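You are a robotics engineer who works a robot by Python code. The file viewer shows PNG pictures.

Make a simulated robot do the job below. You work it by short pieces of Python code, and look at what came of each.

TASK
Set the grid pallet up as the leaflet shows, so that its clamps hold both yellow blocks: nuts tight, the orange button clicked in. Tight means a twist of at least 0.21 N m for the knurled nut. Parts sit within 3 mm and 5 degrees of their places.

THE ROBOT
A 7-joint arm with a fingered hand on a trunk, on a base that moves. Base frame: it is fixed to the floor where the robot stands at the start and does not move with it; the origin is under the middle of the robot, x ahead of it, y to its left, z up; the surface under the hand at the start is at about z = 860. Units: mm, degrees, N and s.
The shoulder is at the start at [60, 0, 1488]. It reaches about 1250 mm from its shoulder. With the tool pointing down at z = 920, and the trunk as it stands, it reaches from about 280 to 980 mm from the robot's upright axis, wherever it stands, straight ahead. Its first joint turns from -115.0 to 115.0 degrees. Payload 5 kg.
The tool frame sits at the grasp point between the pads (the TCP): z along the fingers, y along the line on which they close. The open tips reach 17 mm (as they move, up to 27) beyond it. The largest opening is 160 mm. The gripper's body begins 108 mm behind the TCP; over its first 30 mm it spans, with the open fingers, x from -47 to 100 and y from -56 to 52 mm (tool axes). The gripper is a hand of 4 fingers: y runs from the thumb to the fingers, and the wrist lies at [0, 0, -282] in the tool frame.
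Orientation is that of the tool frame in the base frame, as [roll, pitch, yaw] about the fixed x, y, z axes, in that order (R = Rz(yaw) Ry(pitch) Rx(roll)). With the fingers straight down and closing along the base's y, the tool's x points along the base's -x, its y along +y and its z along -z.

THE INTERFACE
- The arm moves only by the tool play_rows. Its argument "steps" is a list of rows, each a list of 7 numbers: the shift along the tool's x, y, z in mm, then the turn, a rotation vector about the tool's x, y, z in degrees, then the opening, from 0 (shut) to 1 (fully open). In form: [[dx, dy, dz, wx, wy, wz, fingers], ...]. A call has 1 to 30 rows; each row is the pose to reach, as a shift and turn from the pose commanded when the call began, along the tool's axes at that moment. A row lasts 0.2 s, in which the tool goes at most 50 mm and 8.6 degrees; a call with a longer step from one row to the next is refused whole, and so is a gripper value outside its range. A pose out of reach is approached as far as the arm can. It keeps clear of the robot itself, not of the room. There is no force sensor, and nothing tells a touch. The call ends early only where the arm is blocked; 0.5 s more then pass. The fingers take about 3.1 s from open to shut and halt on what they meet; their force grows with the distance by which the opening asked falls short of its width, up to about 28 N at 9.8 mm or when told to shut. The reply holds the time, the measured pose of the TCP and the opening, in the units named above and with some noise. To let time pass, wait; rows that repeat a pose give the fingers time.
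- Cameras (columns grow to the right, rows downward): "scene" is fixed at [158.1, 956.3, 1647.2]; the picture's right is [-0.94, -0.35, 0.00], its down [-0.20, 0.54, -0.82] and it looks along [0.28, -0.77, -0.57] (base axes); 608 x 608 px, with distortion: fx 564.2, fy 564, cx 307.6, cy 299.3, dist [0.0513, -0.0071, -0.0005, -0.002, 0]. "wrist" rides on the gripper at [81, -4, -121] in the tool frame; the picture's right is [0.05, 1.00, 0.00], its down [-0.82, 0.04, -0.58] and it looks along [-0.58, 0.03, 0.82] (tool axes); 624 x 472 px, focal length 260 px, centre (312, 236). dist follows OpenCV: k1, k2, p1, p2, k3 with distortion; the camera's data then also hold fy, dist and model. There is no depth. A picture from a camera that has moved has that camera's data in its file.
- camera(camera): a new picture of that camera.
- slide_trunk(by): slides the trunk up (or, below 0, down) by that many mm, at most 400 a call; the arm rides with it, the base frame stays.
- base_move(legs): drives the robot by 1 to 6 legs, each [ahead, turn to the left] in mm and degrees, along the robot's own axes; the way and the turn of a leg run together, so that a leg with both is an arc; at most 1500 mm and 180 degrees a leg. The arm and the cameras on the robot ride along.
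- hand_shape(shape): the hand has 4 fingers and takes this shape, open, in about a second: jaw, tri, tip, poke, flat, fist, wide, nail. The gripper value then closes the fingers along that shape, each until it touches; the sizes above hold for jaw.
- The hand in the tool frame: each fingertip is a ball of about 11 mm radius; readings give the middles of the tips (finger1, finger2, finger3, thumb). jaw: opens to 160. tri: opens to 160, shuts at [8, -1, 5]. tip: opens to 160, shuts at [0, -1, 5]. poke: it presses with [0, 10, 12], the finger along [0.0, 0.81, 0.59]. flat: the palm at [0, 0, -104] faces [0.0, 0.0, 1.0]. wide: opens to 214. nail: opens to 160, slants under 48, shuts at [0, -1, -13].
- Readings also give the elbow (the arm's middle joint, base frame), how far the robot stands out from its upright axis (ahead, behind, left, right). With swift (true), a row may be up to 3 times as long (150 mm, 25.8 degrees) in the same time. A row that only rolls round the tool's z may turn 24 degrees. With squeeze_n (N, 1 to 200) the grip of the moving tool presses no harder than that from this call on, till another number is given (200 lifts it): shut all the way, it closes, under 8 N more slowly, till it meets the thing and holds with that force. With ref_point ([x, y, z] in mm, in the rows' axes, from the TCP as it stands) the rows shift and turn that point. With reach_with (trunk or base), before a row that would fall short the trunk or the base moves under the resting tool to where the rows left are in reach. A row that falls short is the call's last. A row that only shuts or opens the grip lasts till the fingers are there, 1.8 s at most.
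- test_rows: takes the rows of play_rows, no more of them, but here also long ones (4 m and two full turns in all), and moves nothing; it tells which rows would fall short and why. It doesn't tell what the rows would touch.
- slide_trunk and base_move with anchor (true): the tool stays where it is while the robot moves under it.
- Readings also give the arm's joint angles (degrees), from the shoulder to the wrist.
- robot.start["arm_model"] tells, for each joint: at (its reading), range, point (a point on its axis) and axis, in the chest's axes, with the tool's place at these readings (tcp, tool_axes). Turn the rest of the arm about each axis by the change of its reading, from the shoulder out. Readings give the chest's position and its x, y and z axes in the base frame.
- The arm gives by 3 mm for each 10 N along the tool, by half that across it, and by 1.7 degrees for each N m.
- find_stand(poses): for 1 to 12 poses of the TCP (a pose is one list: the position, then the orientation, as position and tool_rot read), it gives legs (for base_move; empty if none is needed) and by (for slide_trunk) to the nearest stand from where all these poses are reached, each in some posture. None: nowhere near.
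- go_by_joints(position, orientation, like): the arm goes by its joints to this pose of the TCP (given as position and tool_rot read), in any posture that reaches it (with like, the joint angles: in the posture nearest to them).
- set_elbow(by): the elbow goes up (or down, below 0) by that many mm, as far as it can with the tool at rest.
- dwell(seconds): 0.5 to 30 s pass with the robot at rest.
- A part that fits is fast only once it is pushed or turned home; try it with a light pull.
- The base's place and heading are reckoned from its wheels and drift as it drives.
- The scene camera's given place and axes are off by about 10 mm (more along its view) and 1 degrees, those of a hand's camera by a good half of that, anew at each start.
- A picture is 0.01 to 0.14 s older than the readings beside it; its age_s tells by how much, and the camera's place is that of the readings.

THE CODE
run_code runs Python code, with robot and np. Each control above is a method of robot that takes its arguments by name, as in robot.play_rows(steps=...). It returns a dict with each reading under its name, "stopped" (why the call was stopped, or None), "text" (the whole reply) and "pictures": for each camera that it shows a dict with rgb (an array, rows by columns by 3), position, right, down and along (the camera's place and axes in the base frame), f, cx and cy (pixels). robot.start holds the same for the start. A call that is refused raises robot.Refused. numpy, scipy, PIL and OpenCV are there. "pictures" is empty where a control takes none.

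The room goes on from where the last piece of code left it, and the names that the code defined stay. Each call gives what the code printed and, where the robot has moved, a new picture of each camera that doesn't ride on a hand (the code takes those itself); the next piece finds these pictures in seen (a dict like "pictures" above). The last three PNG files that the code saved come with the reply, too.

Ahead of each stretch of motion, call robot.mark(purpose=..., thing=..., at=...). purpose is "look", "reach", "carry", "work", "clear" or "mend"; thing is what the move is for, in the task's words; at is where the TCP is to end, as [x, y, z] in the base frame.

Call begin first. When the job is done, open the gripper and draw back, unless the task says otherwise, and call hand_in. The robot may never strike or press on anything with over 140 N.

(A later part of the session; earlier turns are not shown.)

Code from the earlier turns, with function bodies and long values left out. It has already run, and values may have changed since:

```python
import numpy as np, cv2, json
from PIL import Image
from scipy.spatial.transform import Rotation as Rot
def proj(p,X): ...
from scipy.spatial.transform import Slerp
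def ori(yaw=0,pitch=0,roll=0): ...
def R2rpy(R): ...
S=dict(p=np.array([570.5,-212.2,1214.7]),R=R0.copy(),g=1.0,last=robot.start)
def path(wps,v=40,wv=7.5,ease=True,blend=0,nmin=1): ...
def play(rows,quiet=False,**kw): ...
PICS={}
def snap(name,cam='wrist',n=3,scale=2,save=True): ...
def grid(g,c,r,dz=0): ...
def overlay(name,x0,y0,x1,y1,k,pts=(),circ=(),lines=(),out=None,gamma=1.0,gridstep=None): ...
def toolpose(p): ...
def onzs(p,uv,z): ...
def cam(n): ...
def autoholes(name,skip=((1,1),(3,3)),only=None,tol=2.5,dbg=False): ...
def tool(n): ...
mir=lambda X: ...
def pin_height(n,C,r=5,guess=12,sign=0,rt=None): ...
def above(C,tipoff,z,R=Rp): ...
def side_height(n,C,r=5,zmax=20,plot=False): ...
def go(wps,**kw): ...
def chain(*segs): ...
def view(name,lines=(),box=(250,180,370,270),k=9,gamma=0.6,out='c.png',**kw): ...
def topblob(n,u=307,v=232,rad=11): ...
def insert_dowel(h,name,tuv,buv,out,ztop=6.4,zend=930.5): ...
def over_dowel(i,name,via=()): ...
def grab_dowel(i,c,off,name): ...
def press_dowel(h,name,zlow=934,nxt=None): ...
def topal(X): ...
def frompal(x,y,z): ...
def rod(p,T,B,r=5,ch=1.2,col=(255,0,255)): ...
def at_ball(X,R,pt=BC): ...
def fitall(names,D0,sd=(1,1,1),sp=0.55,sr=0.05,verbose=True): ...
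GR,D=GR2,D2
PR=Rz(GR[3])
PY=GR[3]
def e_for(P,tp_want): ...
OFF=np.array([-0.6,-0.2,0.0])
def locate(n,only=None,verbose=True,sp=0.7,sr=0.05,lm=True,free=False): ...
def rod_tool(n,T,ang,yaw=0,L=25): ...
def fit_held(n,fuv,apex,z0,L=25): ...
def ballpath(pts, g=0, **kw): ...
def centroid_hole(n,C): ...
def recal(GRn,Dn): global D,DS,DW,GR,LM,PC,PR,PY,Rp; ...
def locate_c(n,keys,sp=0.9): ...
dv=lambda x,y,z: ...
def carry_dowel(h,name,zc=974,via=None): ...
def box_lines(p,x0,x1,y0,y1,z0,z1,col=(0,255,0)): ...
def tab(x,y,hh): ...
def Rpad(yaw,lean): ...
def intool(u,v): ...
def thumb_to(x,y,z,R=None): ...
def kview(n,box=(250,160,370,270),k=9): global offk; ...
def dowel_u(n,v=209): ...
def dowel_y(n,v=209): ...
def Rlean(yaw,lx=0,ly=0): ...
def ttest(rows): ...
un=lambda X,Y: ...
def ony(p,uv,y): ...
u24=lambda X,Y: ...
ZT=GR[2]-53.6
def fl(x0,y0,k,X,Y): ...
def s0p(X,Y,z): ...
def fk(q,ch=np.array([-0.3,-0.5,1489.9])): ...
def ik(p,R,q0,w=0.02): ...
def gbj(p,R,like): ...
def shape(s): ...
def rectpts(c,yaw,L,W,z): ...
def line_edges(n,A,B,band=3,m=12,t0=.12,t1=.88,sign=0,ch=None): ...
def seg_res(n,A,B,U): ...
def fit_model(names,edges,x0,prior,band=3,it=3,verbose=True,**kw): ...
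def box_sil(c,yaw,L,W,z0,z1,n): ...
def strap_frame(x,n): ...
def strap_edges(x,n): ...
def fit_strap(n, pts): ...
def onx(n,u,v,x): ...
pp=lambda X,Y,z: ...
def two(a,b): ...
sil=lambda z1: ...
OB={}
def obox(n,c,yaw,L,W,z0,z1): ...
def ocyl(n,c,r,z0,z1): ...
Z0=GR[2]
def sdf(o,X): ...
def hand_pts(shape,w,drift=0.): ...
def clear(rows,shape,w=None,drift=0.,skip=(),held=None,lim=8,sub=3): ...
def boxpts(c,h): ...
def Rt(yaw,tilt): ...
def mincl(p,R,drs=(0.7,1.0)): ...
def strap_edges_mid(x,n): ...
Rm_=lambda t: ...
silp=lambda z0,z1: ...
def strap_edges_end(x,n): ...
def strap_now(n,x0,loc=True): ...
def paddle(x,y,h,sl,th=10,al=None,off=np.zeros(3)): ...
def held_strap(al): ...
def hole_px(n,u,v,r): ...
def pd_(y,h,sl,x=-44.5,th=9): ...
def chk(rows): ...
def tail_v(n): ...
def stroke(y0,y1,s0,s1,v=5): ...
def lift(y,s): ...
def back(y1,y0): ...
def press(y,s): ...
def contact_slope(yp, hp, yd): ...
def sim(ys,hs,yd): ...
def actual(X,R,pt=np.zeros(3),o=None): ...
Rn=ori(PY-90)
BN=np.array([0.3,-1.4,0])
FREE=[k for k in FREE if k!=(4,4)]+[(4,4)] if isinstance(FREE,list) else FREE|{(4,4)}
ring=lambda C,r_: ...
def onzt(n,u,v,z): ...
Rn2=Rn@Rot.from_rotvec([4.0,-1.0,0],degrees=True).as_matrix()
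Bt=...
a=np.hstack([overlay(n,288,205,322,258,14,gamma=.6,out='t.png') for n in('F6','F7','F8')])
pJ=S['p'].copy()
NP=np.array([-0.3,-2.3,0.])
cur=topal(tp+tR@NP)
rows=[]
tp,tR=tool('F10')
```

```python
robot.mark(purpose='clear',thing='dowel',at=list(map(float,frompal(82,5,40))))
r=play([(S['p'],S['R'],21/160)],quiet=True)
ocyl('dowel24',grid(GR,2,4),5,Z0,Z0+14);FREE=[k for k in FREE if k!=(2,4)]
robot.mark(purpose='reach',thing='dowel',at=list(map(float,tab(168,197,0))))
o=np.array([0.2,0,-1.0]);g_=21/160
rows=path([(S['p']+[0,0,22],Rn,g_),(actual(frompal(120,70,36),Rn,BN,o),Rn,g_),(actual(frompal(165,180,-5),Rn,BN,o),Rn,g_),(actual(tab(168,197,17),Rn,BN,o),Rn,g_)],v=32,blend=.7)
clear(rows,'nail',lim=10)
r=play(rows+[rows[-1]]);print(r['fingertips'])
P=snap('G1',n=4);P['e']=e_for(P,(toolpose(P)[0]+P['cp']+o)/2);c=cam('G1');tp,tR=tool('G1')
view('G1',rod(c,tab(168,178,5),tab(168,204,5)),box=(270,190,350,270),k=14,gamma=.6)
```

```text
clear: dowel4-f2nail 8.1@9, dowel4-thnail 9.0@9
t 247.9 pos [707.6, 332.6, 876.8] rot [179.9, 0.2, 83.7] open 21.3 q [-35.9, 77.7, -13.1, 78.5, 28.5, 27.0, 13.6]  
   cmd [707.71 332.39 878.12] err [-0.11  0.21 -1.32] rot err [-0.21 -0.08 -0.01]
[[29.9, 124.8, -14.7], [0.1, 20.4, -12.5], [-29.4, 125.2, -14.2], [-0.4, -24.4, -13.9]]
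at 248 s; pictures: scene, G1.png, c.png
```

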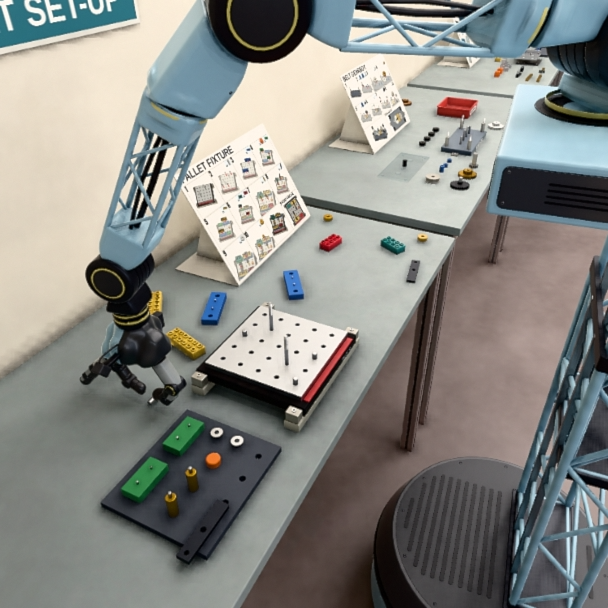

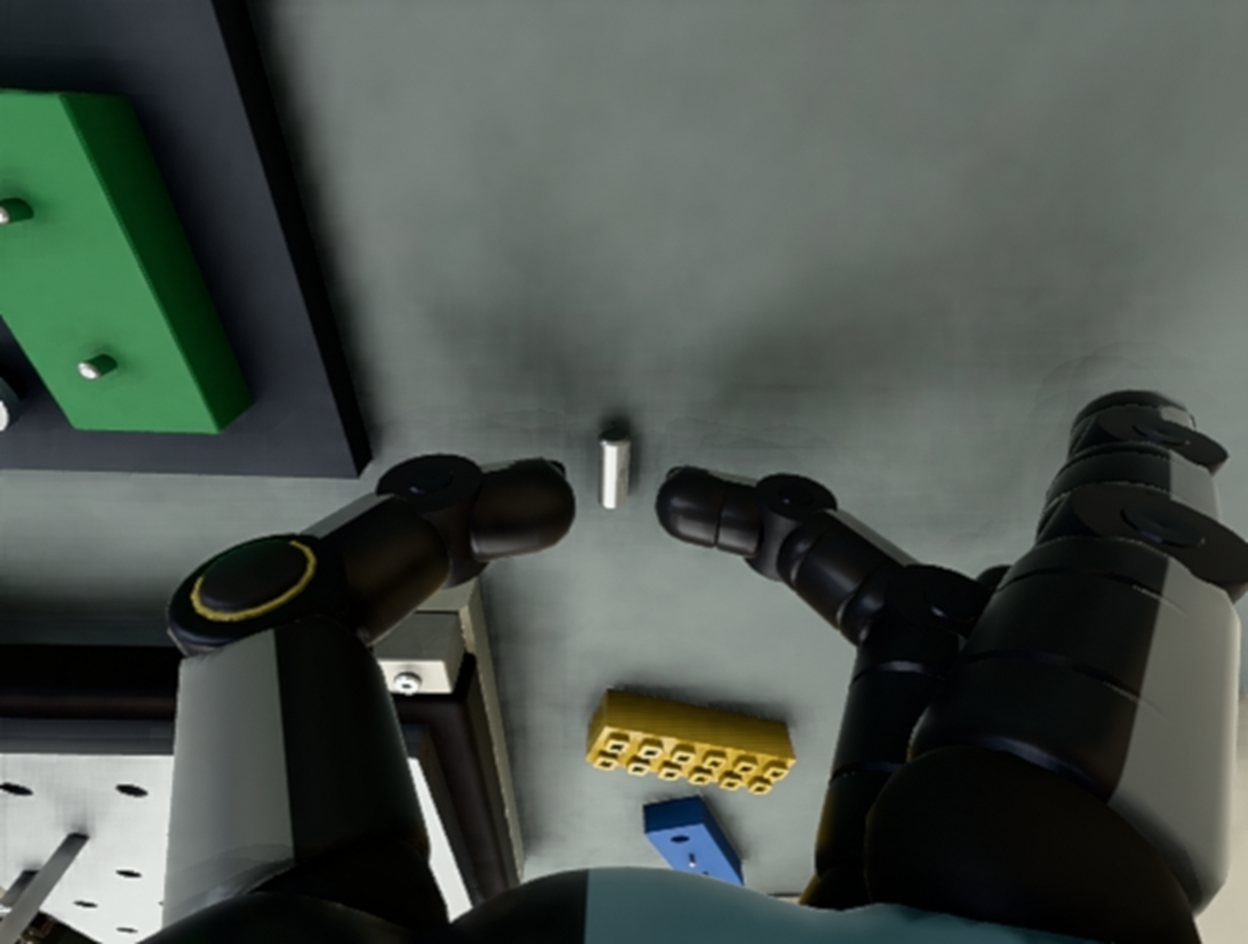

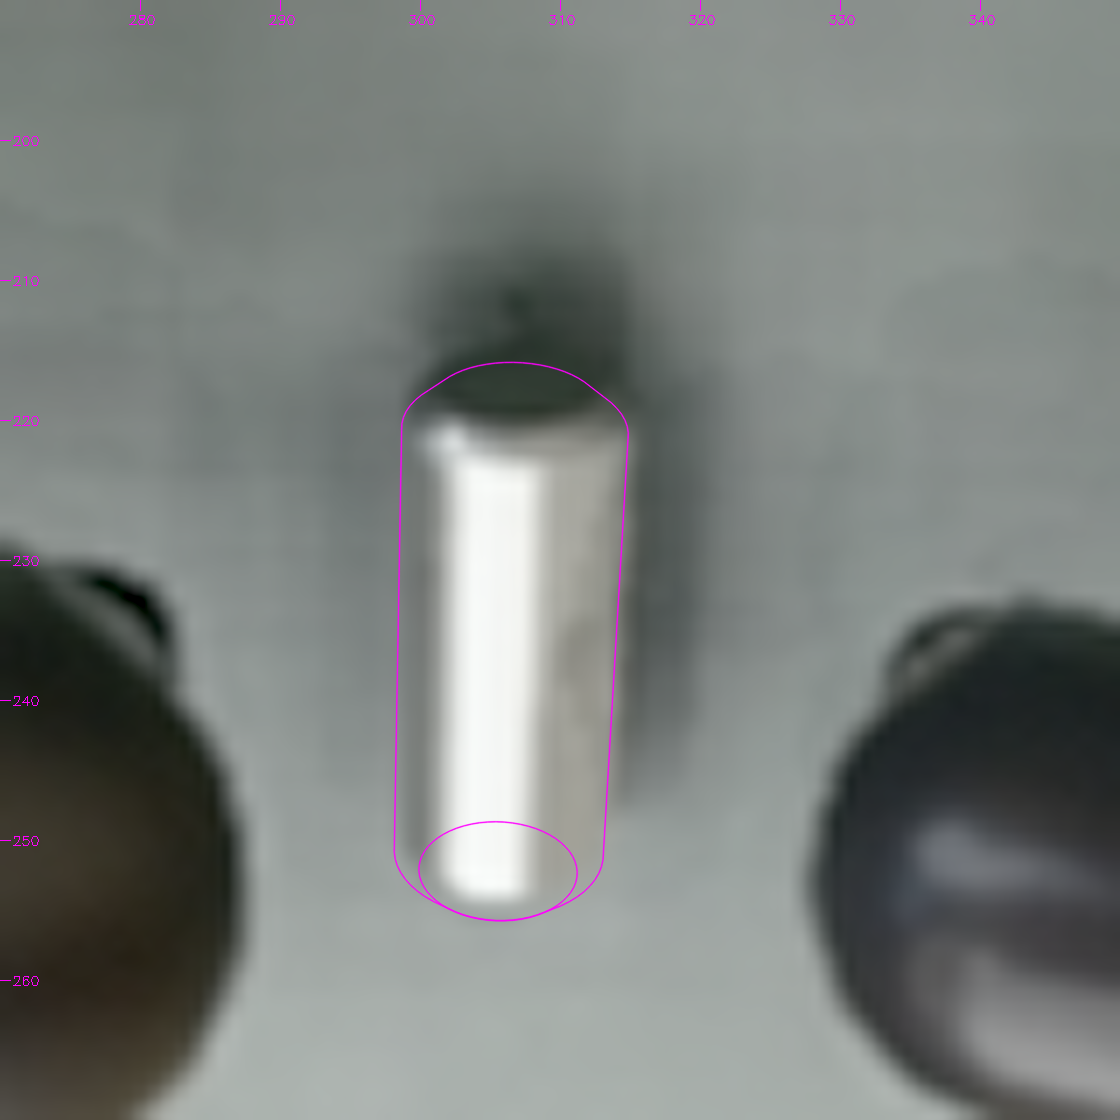

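```python
for n in['N1','N2','N3','N4','N5','N6','N7','N8','N9']:
    P=PICS[n];print(n,topal(P['cp']).round(1),np.round(R2rpy(P['cR']),1),P['tips'][1],P['tips'][3],P['tips'][2])
a=np.hstack([overlay(n,275,200,340,290,6,gamma=.6,out='t.png') for n in('N4','N5','N7','N8')]);Image.fromarray(a).save('t.png')
Image.fromarray(PICS['N7']['rgb']).resize((1248,944),Image.LANCZOS).save('c.png')
```

```text
N1 [81.6  2.1 54.3] [-180.     0.   173.8] [-0.4, 19.5, -11.6] [-0.1, -23.1, -14.2] [-29.4, 122.1, -12.4]
N2 [77.4 -1.3 23.5] [180.   10.   -4.5] [-0.4, 19.5, -11.6] [-0.1, -23.1, -14.2] [-30.1, 125.2, -14.8]
N3 [76.8 -2.3 -2.3] [180.   10.   -4.5] [-0.4, 19.5, -11.6] [-0.4, -21.7, -13.5] [-30.1, 125.2, -14.8]
N4 [76.4 -1.6 -1.6] [180.   10.   -4.5] [-0.2, 13.0, -12.0] [-0.3, -16.9, -14.8] [-30.1, 125.2, -14.8]
N5 [76.4 -1.6  3.4] [180.   10.   -4.5] [0.2, 10.5, -11.8] [-0.5, -15.3, -14.3] [-29.8, 108.8, -1.3]
solution.py:74: UserWarning: Gimbal lock detected. Setting third angle to zero since it is not possible to uniquely determine all angles.
N6 [ 82.6 -75.1  43.4] [-96.2 -90.    0. ] [0.1, 9.8, -10.7] [-0.5, -15.3, -14.3] [-29.8, 103.5, -0.1]
N7 [ 83.3 -75.3  20.6] [-96.2 -90.    0. ] [0.1, 9.8, -10.7] [-0.5, -15.3, -14.3] [-30.1, 109.4, -2.7]
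N8 [ 83.  -76.   12.4] [-96.2 -90.    0. ] [0.1, 9.8, -10.7] [-0.5, -15.3, -14.3] [-29.6, 110.3, -3.6]
N9 [ 83.  -80.   42.4] [-96.2 -90.    0. ] [-0.4, 20.2, -11.2] [-0.3, -24.5, -13.6] [-30.6, 125.8, -14.9]
at 248 s; pictures: t.png, c.png
```

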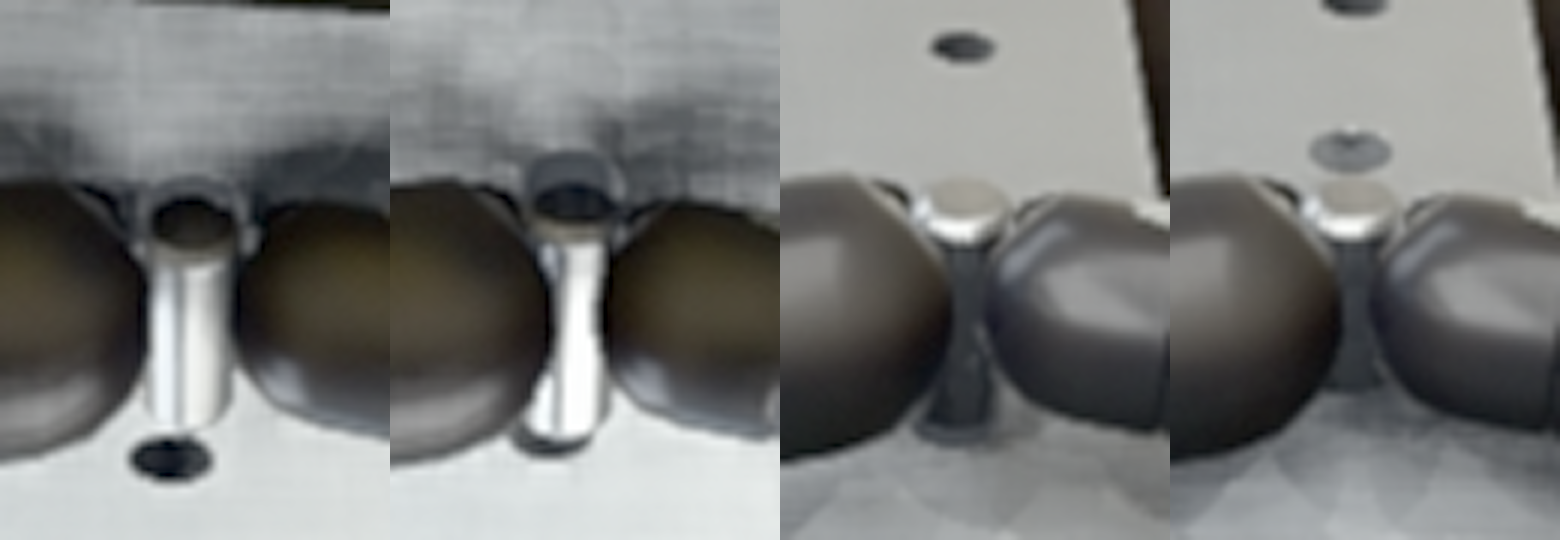

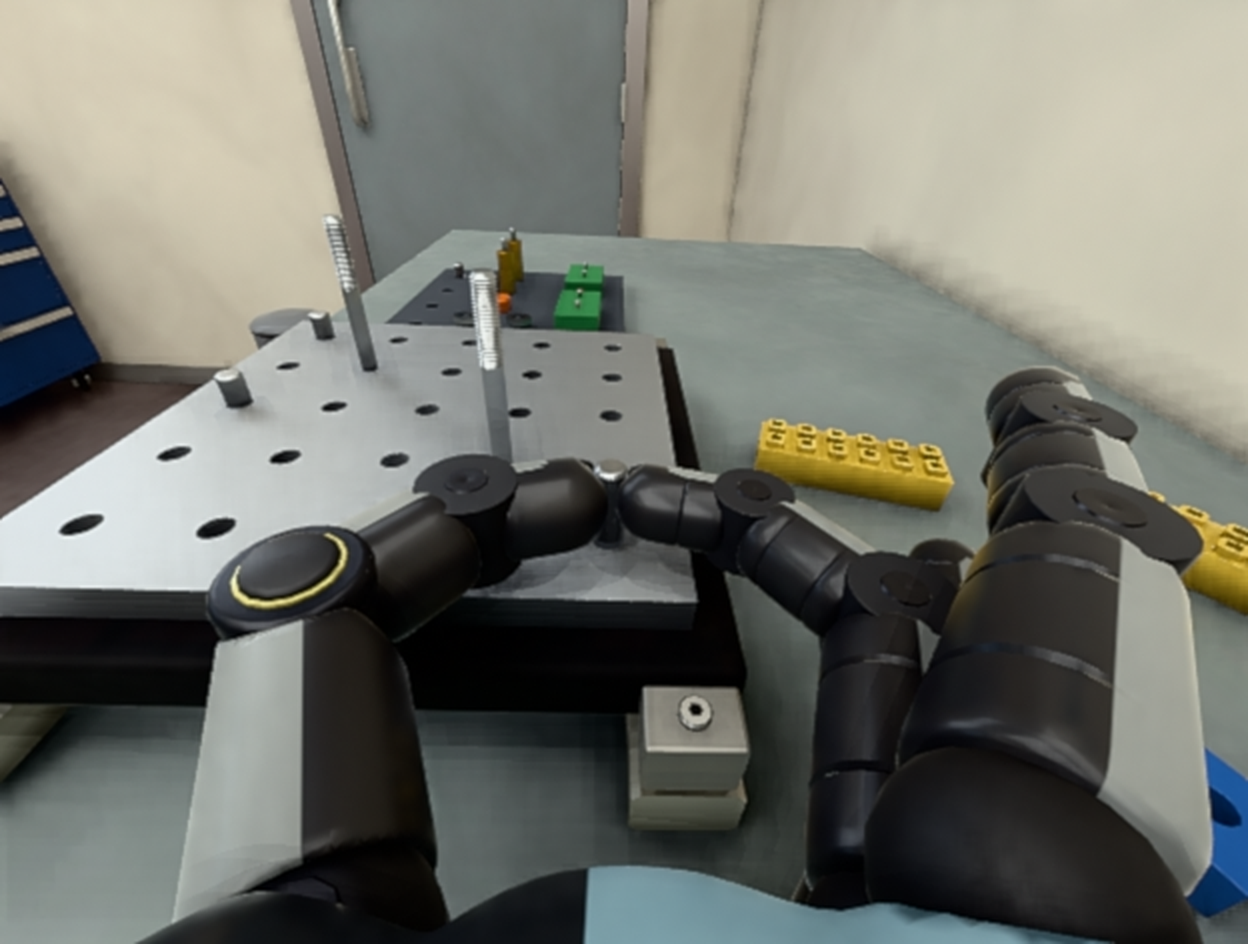

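```python
o=tp-PICS['G1']['cp'];print(o)
pG=actual(tab(168.1,198.4,-0.3),Rn,[0.2,-1.2,0],np.array([o[0],o[1],-0.7]))
r=play([(pG+[0,0,z],Rn,g_) for z in(10,4,1,0,0)]);print(r['fingertips'])
r=play([(pG,Rn,0)]*3,squeeze_n=6);print(r['fingertips'])
snap('G2',save=False)
r=play([(pG+[0,0,z],Rn,0) for z in(2,5,10,16,20,20)]);print(r['fingertips'])
snap('G3',save=False)
a=np.hstack([overlay(n,275,200,340,290,8,gamma=.6,out='t.png') for n in('G2','G3','N5')]);Image.fromarray(a).save('t.png')
```

```text
[ 0.38 -0.03 -1.6 ]
t 249.0 pos [709.0, 335.0, 860.9] rot [179.8, 0.2, 83.7] open 21.3 q [-35.8, 79.5, -12.9, 76.9, 28.6, 26.7, 13.9]  
   cmd [707.59 333.93 860.52] err [1.41 1.07 0.38] rot err [-0.22 -0.18 -0.01]
[[29.9, 124.8, -14.7], [0.1, 20.4, -12.5], [-29.4, 125.2, -14.2], [-0.4, -24.4, -13.9]]
t 251.1 pos [710.5, 334.1, 863.8] rot [178.9, 0.2, 83.7] open 1.1 q [-36.0, 79.2, -13.0, 77.4, 28.6, 25.7, 13.9]  
   cmd [707.59 333.93 860.52] err [2.91 0.17 3.28] rot err [-0.32 -1.07 -0.  ]
[[30.3, 110.7, -5.2], [0.7, 8.8, -11.3], [-30.2, 111.7, -4.9], [0.3, -16.3, -14.1]]
t 252.6 pos [706.6, 334.5, 879.0] rot [-180.0, 0.1, 83.7] open 1.1 q [-36.4, 77.5, -13.6, 78.7, 29.7, 27.4, 12.8]  
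   cmd [707.59 333.93 880.52] err [-0.99  0.57 -1.52] rot err [-0.1   0.01 -0.01]
[[30.0, 95.0, 4.5], [0.7, 8.8, -11.3], [-29.7, 95.2, 4.2], [0.3, -16.3, -14.1]]
at 253 s; pictures: scene, t.png
```

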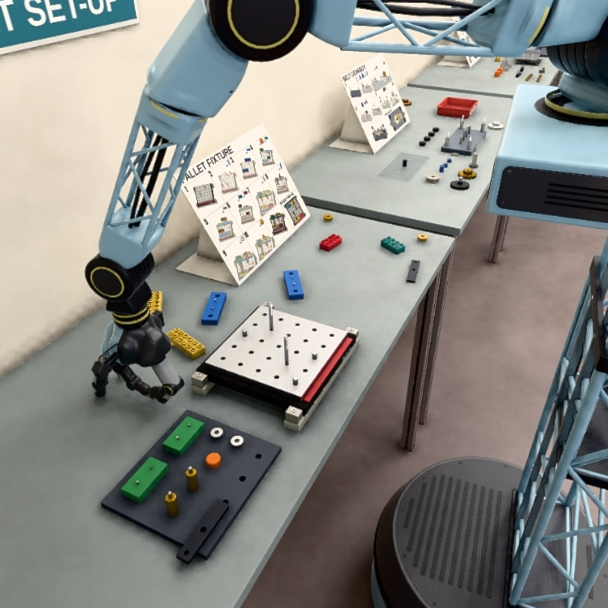

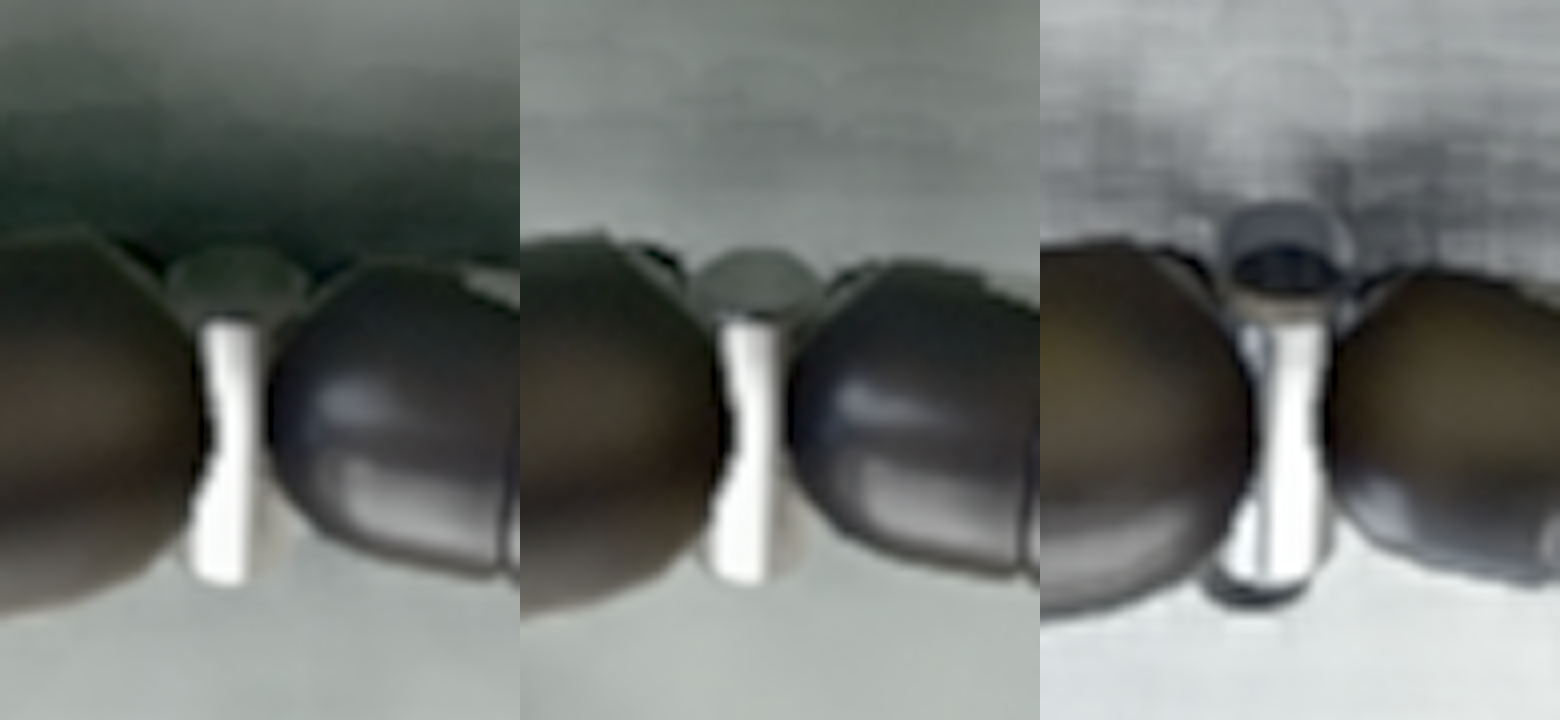

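```python
del OB['dowel4']
Ri=ori(PY-90,-90)
Rpi=lambda a:ori(PY-90,-a)
heldX=np.array([[x,-2.7+b,-3+z] for x in(-20,-7,7) for b in(-5,5) for z in(-5,5)])
W=[(frompal(168,185,25),Rpi(5),0),(frompal(150,60,66),Rpi(35),0),(frompal(115,-65,72),Rpi(72),0),(frompal(86,-77,48),Rpi(90),0),(frompal(83,-76,26),Rpi(90),0)]
rows=path(W,v=30,wv=7.5,blend=.8)
print(len(rows),ttest(rows));clear(rows,'nail',w=1,drift=1.1,held=heldX,lim=12)
clear([(frompal(83,-76,12.4),Ri,0)],'nail',w=1,drift=1.1,lim=8)
```

```text
16 every row is in reach
clear: plate-held 6.0@15, clamp1-1-f32 7.0@15, blue1-palm 9.7@15
clear: blue1-palm -3.9@0, plate-th1 -1.3@0, plate-f20 1.3@0, blue2-f30 5.6@0, clamp1-1-f32 5.7@0, blue1-wrist 7.3@0
at 253 s; pictures: scene
```

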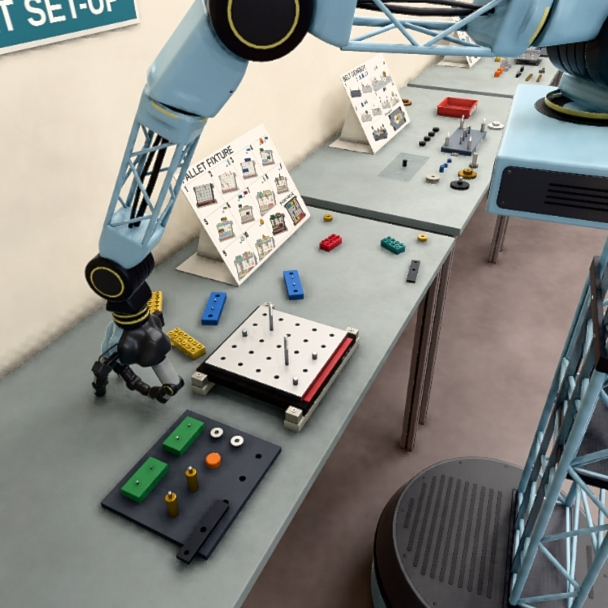

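```python
robot.mark(purpose='carry',thing='dowel',at=list(map(float,frompal(83,-76,14))))
TIP=np.array([-19.3,-2.7,-3.0]);Ra=Rpi(84)
pK=actual(frompal(80,-81.2,4.5),Ra,TIP,np.array([0,0,-.8]))
W=[(frompal(168,185,25),Rpi(5),0),(frompal(150,60,66),Rpi(35),0),(frompal(115,-65,72),Rpi(70),0),(pK+dv(2,-1,22),Ra,0),(pK,Ra,0)]
rows=path(W,v=28,wv=7,blend=.8)
clear(rows,'nail',w=1,drift=1.1,held=heldX,lim=8)
r=play(rows+[rows[-1]]);print(r['fingertips'])
P=snap('G4',n=5);KC=[(4,2),(4,1),(3,2),(3,1),(3,0),(4,0),(2,2),(2,1),(3,4)]
og=locate_c('G4',[(4,1),(4,0),(3,2),(3,1),(3,0),(2,2),(2,1),(2,3)]);c=cam('G4');tp,tR=tool('G4')
print('tip',topal(tp+tR@TIP))
view('G4',[ring(grid(GR,4,4),5.2)]+rod(c,tp+tR@(TIP+[25.7,0,0]),tp+tR@TIP),box=(275,220,340,290),k=16,gamma=.6)
```

```text
clear: plate-held 4.1@16
t 256.8 pos [589.9, 70.1, 937.1] rot [-179.4, -84.0, 83.2] open 0.6 q [44.6, 97.1, 24.0, 87.4, 45.9, 63.0, -77.1]  
   cmd [591.81  70.64 937.9 ] err [-1.91 -0.54 -0.8 ] rot err [0.01 0.06 0.09]
[[30.0, 95.0, 4.5], [0.3, 9.0, -11.4], [-29.7, 95.2, 4.2], [0.3, -16.3, -14.1]]
G4 res [-0.2 -0.1  0.   0.  -0.1 -0.  -0.   0.1  0.   0.1 -0.   0.1 -0.   0.1  2.  -0.1] off [-0.59 -0.39 -0.86]
tip [ 79.44 -81.64   4.44]
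at 257 s; pictures: scene, G4.png, c.png
```

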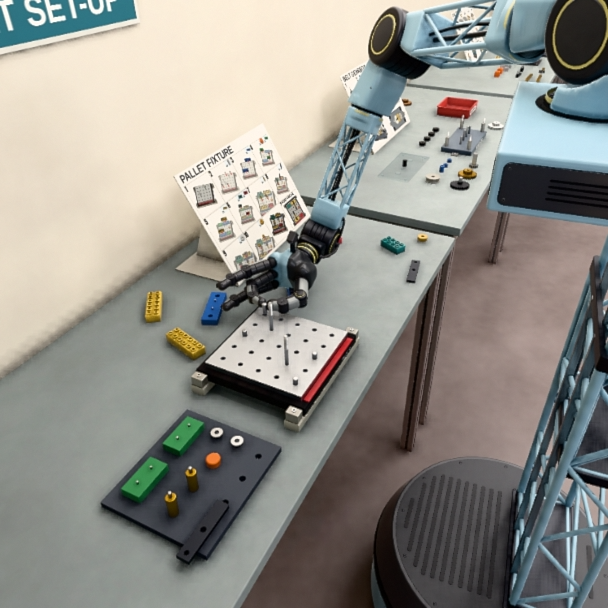

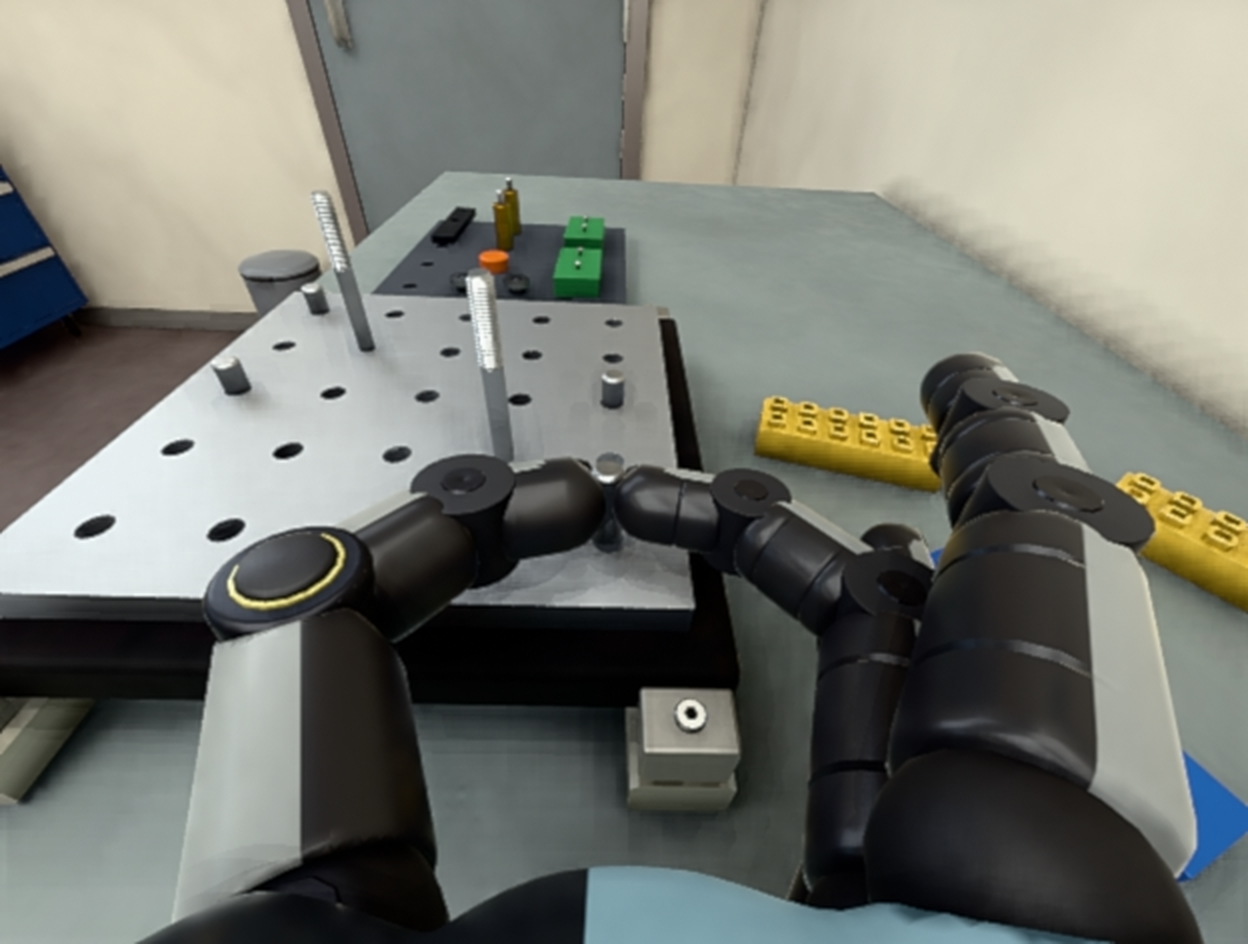

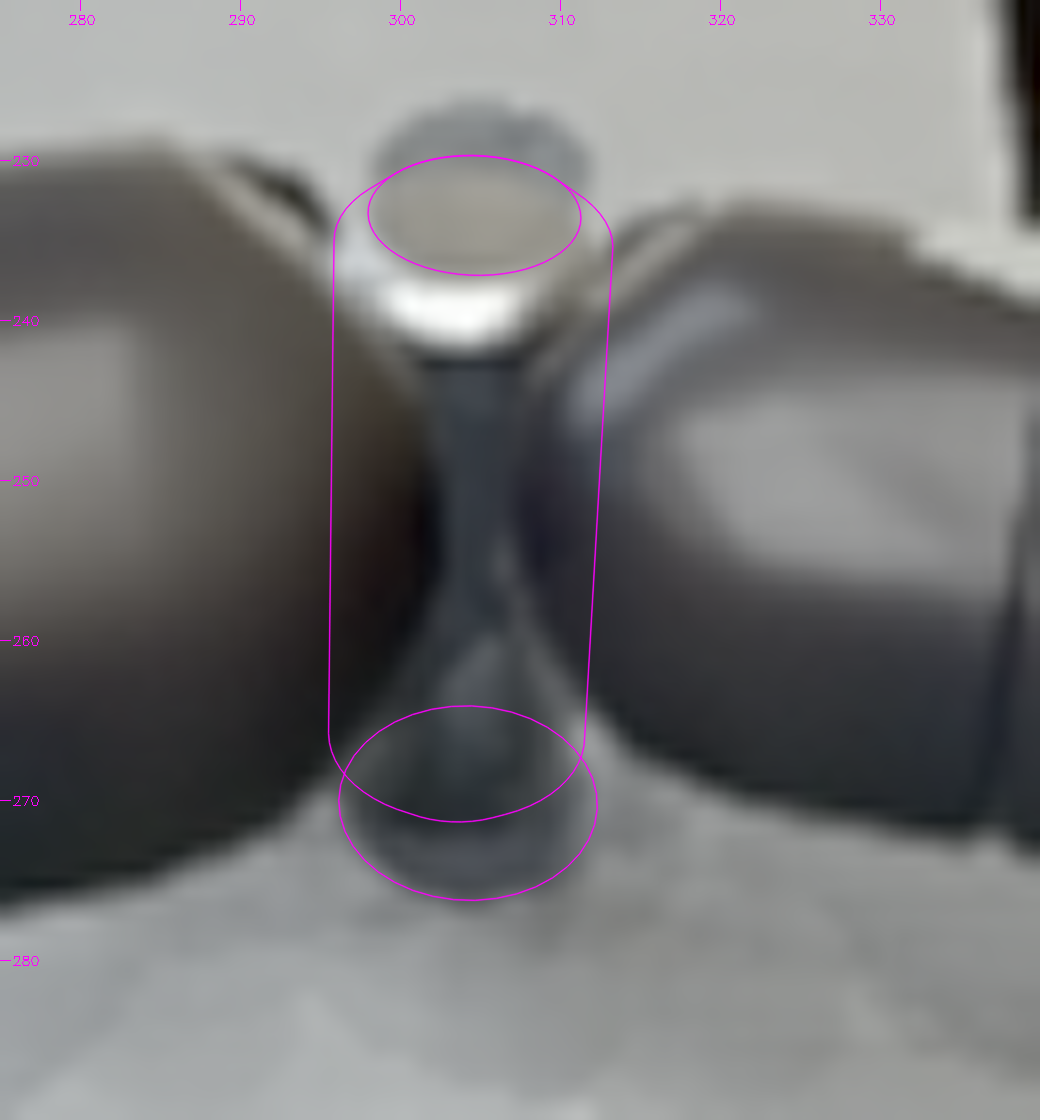

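```python
TIP=np.array([-19.1,-2.7,-3.4]);o=np.array([-0.5,-0.3,-0.8])
rows=[(actual(frompal(*d),Ra,TIP,o),Ra,0) for d in[(80,-81.4,2.4),(80,-81.2,0.7),(80,-80.8,-0.1),(80,-80.2,-0.6),(80,-79.7,-1.1),(80,-79.4,-1.8),(80,-79.4,-2.5),(80,-79.4,-2.5)]]
r=play(rows)
P=snap('G5',n=5,save=False);og=locate_c('G5',[(4,1),(4,0),(3,2),(3,1),(3,0),(2,2),(2,1)]);c=cam('G5');tp,tR=tool('G5')
print('tip',topal(tp+tR@TIP))
a=np.hstack([overlay('G4',280,220,330,285,14,gamma=.6,out='t.png'),overlay('G5',280,220,330,285,14,gamma=.6,out='t.png'),overlay('N8',280,220,330,285,14,gamma=.6,out='t.png')[:,150:550]]);Image.fromarray(a).save('t.png')
print(proj(c,grid(GR,4,4)))
```

```text
t 258.9 pos [592.3, 73.7, 930.2] rot [-179.7, -83.9, 83.2] open 0.6 q [44.3, 97.9, 24.0, 86.5, 45.8, 63.0, -77.0]  
   cmd [592.55  73.11 930.66] err [-0.25  0.59 -0.46] rot err [-0.1   0.04 -0.21]
G5 res [-0.  -0.  -0.   0.  -0.  -0.1  0.  -0.   0.   0.   0.1  0.  -0.   0.1] off [ 0.24 -0.35 -0.57]
tip [ 80.71 -79.4   -2.26]
[[302.44 265.66]]
at 259 s; pictures: scene, t.png
```

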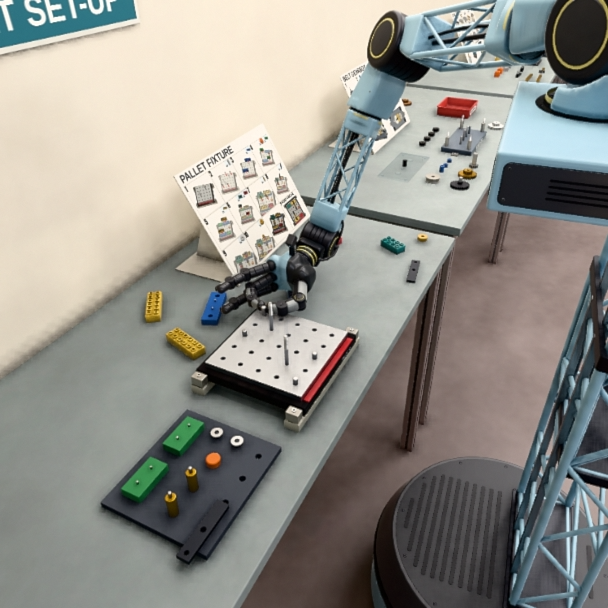

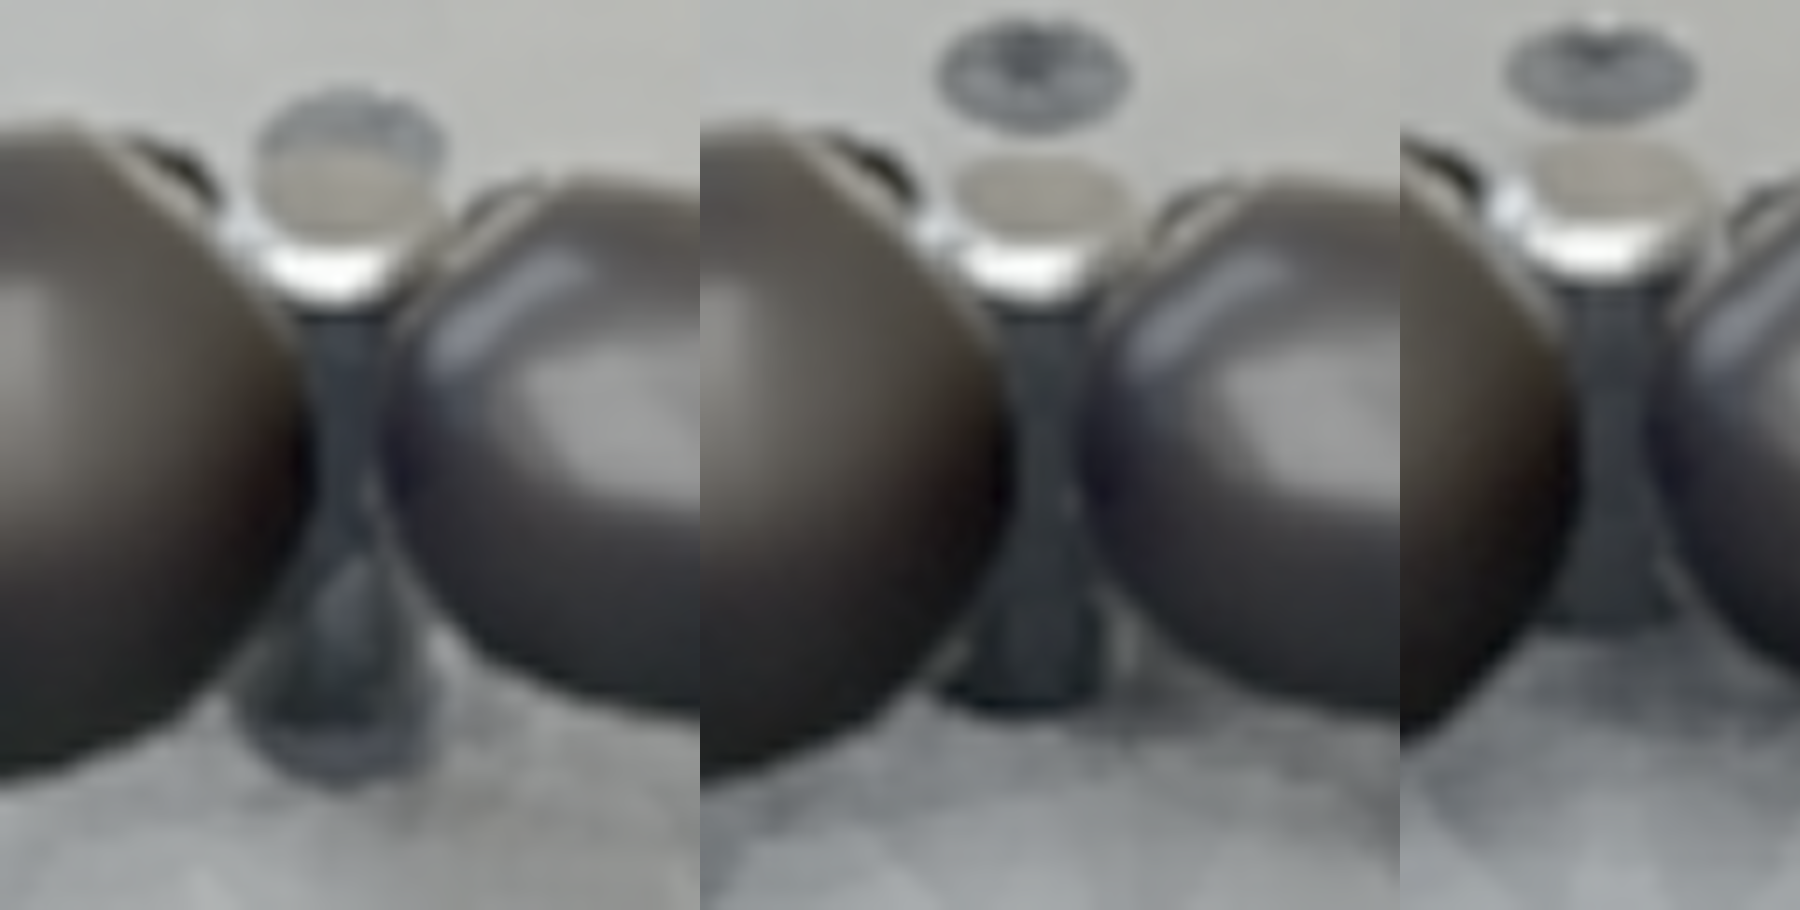

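```python
o=np.array([0.1,-0.3,-0.6])
rows=[(actual(frompal(80,y,z),Rpi(a),TIP,o),Rpi(a),0) for y,z,a in[(-79.6,-2.8,85.5),(-79.8,-3.6,87),(-80,-4.8,88),(-80,-6,88),(-80,-6.3,88)]]
clear([(p+o-OFF,R,g) for p,R,g in rows],'nail',w=1,drift=1.1,lim=4)
r=play(rows)
snap('G6',save=False);locate_c('G6',[(4,1),(4,0),(3,2),(3,1),(3,0),(2,2),(2,1)]);tp,tR=tool('G6');print('tip',topal(tp+tR@TIP))
a=np.hstack([overlay(n,280,215,330,285,12,gamma=.6,out='t.png') for n in('G5','G6')]);Image.fromarray(a).save('t.png')
```

```text
clear: plate-th1 -0.0@4, blue1-palm 2.0@4, plate-f20 2.1@4
t 260.0 pos [591.3, 71.7, 927.0] rot [179.0, -88.1, 84.7] open 0.6 q [44.7, 100.8, 24.4, 83.0, 44.8, 67.6, -76.5]  
   cmd [591.74  71.21 926.99] err [-0.44  0.49  0.01] rot err [ 0.1  -0.04 -0.01]
G6 res [-0.   0.   0.  -0.  -0.  -0.   0.   0.  -0.1  0.   0.  -0.1 -0.   0. ] off [ 0.13 -0.   -0.27]
tip [ 80.02 -79.71  -5.98]
at 260 s; pictures: scene, t.png
```

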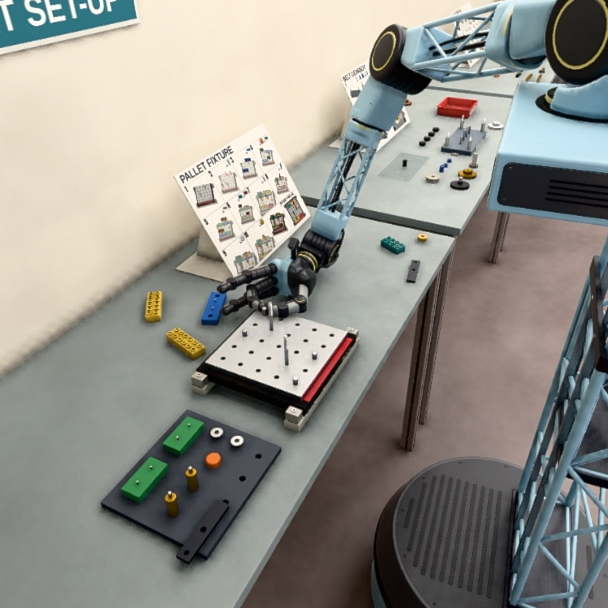

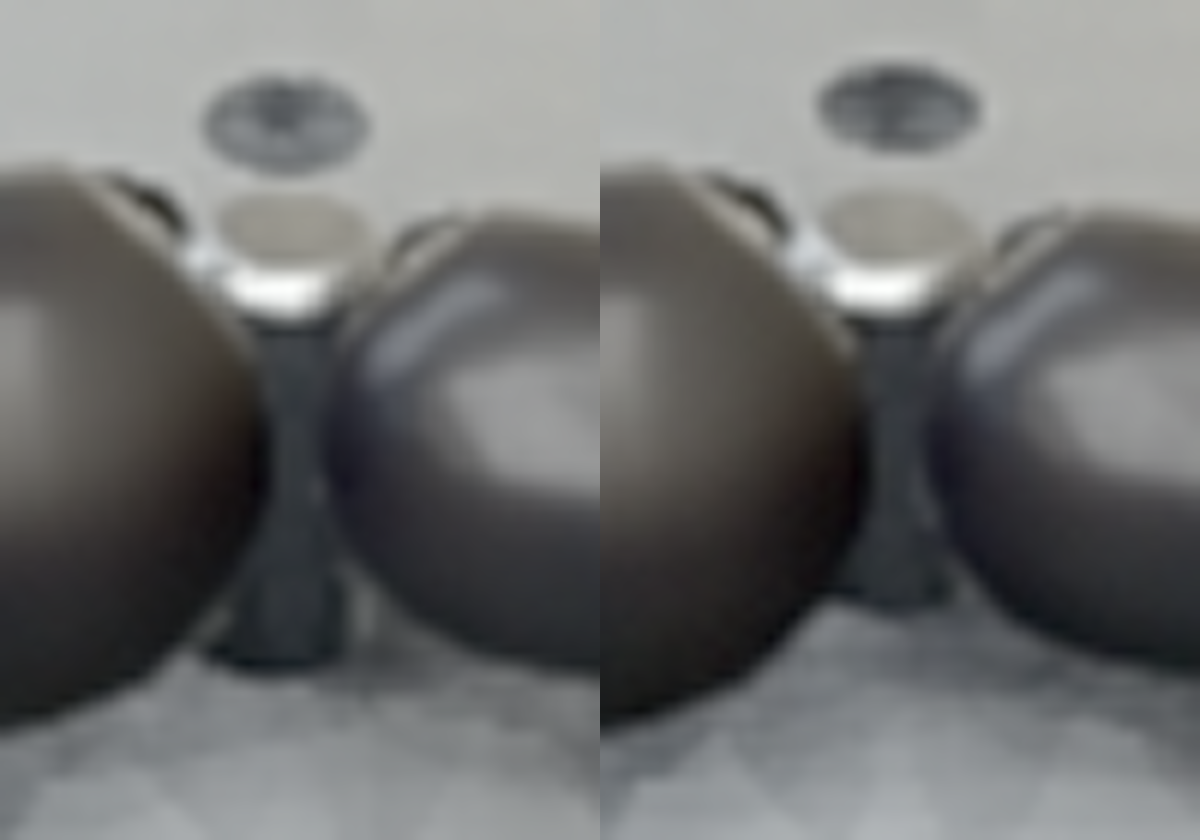

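```python
B1=fit_model(['F1'],sil(874),[601,-128,120,105.4,36.2],[8,8,8,.3,.3],band=6)
robot.mark(purpose='clear',thing='dowel',at=list(map(float,frompal(83,-85,50))))
r=play([(S['p'],S['R'],22/160)]*2,quiet=True)
ocyl('dowel44',grid(GR,4,4),5,Z0,Z0+14);FREE=[k for k in FREE if k!=(4,4)]
obox('blue1',B1,B1[2],105.4,36.2,ZT,880)
Rb1=ori(B1[2]-90);o=np.array([0,0,-1.0]);BL=np.array([0.3,-1.2,0])
pH=actual([B1[0],B1[1],ZT+60],Rb1,BL,o)
R0_=S['R'];sl_=Slerp([0,1],Rot.from_matrix([R0_,Rb1]));Rs_=lambda t:sl_(t).as_matrix()
W=[(S['p']+dv(0,-4,26),R0_,22/160),(frompal(100,-130,75),Rs_(.25),60/160),(np.array([600,-70,975.]),Rs_(.7),122/160),(pH,Rb1,122/160)]
rows=path(W,v=25,wv=8.4,blend=.8);print(len(rows),ttest(rows));clear(rows[1:],'nail',lim=10)
clear([(actual([B1[0],B1[1],ZT+18.6],Rb1,BL,o),Rb1,122/160)],'nail',lim=10);clear([(actual([B1[0],B1[1],ZT+18.6],Rb1,BL,o),Rb1,104/160)],'nail',drift=1.1,lim=10)
```

```text
fit [ 600.83 -127.72  119.8   111.25   36.83] rms px 0.07 n [12, 12, 11, 12]
20 every row is in reach
clear: all >10
clear: table-f2nail 2.2@0, table-th0 3.1@0, blue1-th0 5.9@0, blue1-f20 10.0@0
clear: blue1-th0 -1.9@0, blue1-f20 1.1@0, table-f2nail 1.4@0, table-thnail 2.8@0, table-f10 4.3@0, table-f30 4.3@0
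at 262 s; pictures: scene
```

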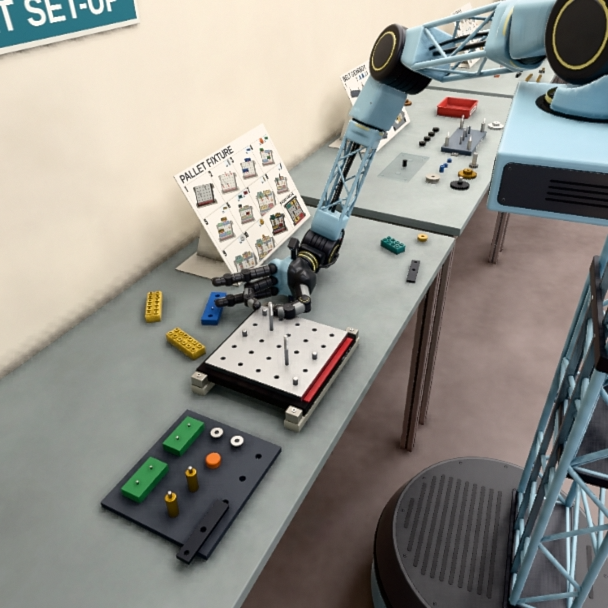

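```python
snap('G7',save=False)
robot.mark(purpose='reach',thing='blue bar',at=[601,-128,879])
r=play(rows+[rows[-1]]);print(r['fingertips'])
P=snap('B1',n=4);P['e']=e_for(P,(toolpose(P)[0]+P['cp']+o)/2);c=cam('B1')
B1=fit_model(['B1'],sil(874),[B1[0],B1[1],B1[2],105.4,36.2],[8,8,8,3,3],band=6)
overlay('G7',270,200,340,290,8,gamma=.6,out='t.png');
```

```text
t 266.8 pos [601.4, -125.8, 921.4] rot [-180.0, 0.0, -150.2] open 120.5 q [14.6, 65.3, 1.7, 109.6, -17.5, 5.3, -116.3]  
   cmd [ 600.5  -126.53  921.12] err [0.9  0.73 0.28] rot err [-0. -0. -0.]
[[29.7, 124.9, -15.6], [-0.8, 71.0, 7.1], [-29.6, 125.1, -15.1], [0.4, -72.4, 3.3]]
fit [ 600.33 -127.17  119.61  110.21   36.27] rms px 0.14 n [12, 12, 12, 12]
at 267 s; pictures: scene, B1.png, t.png
```

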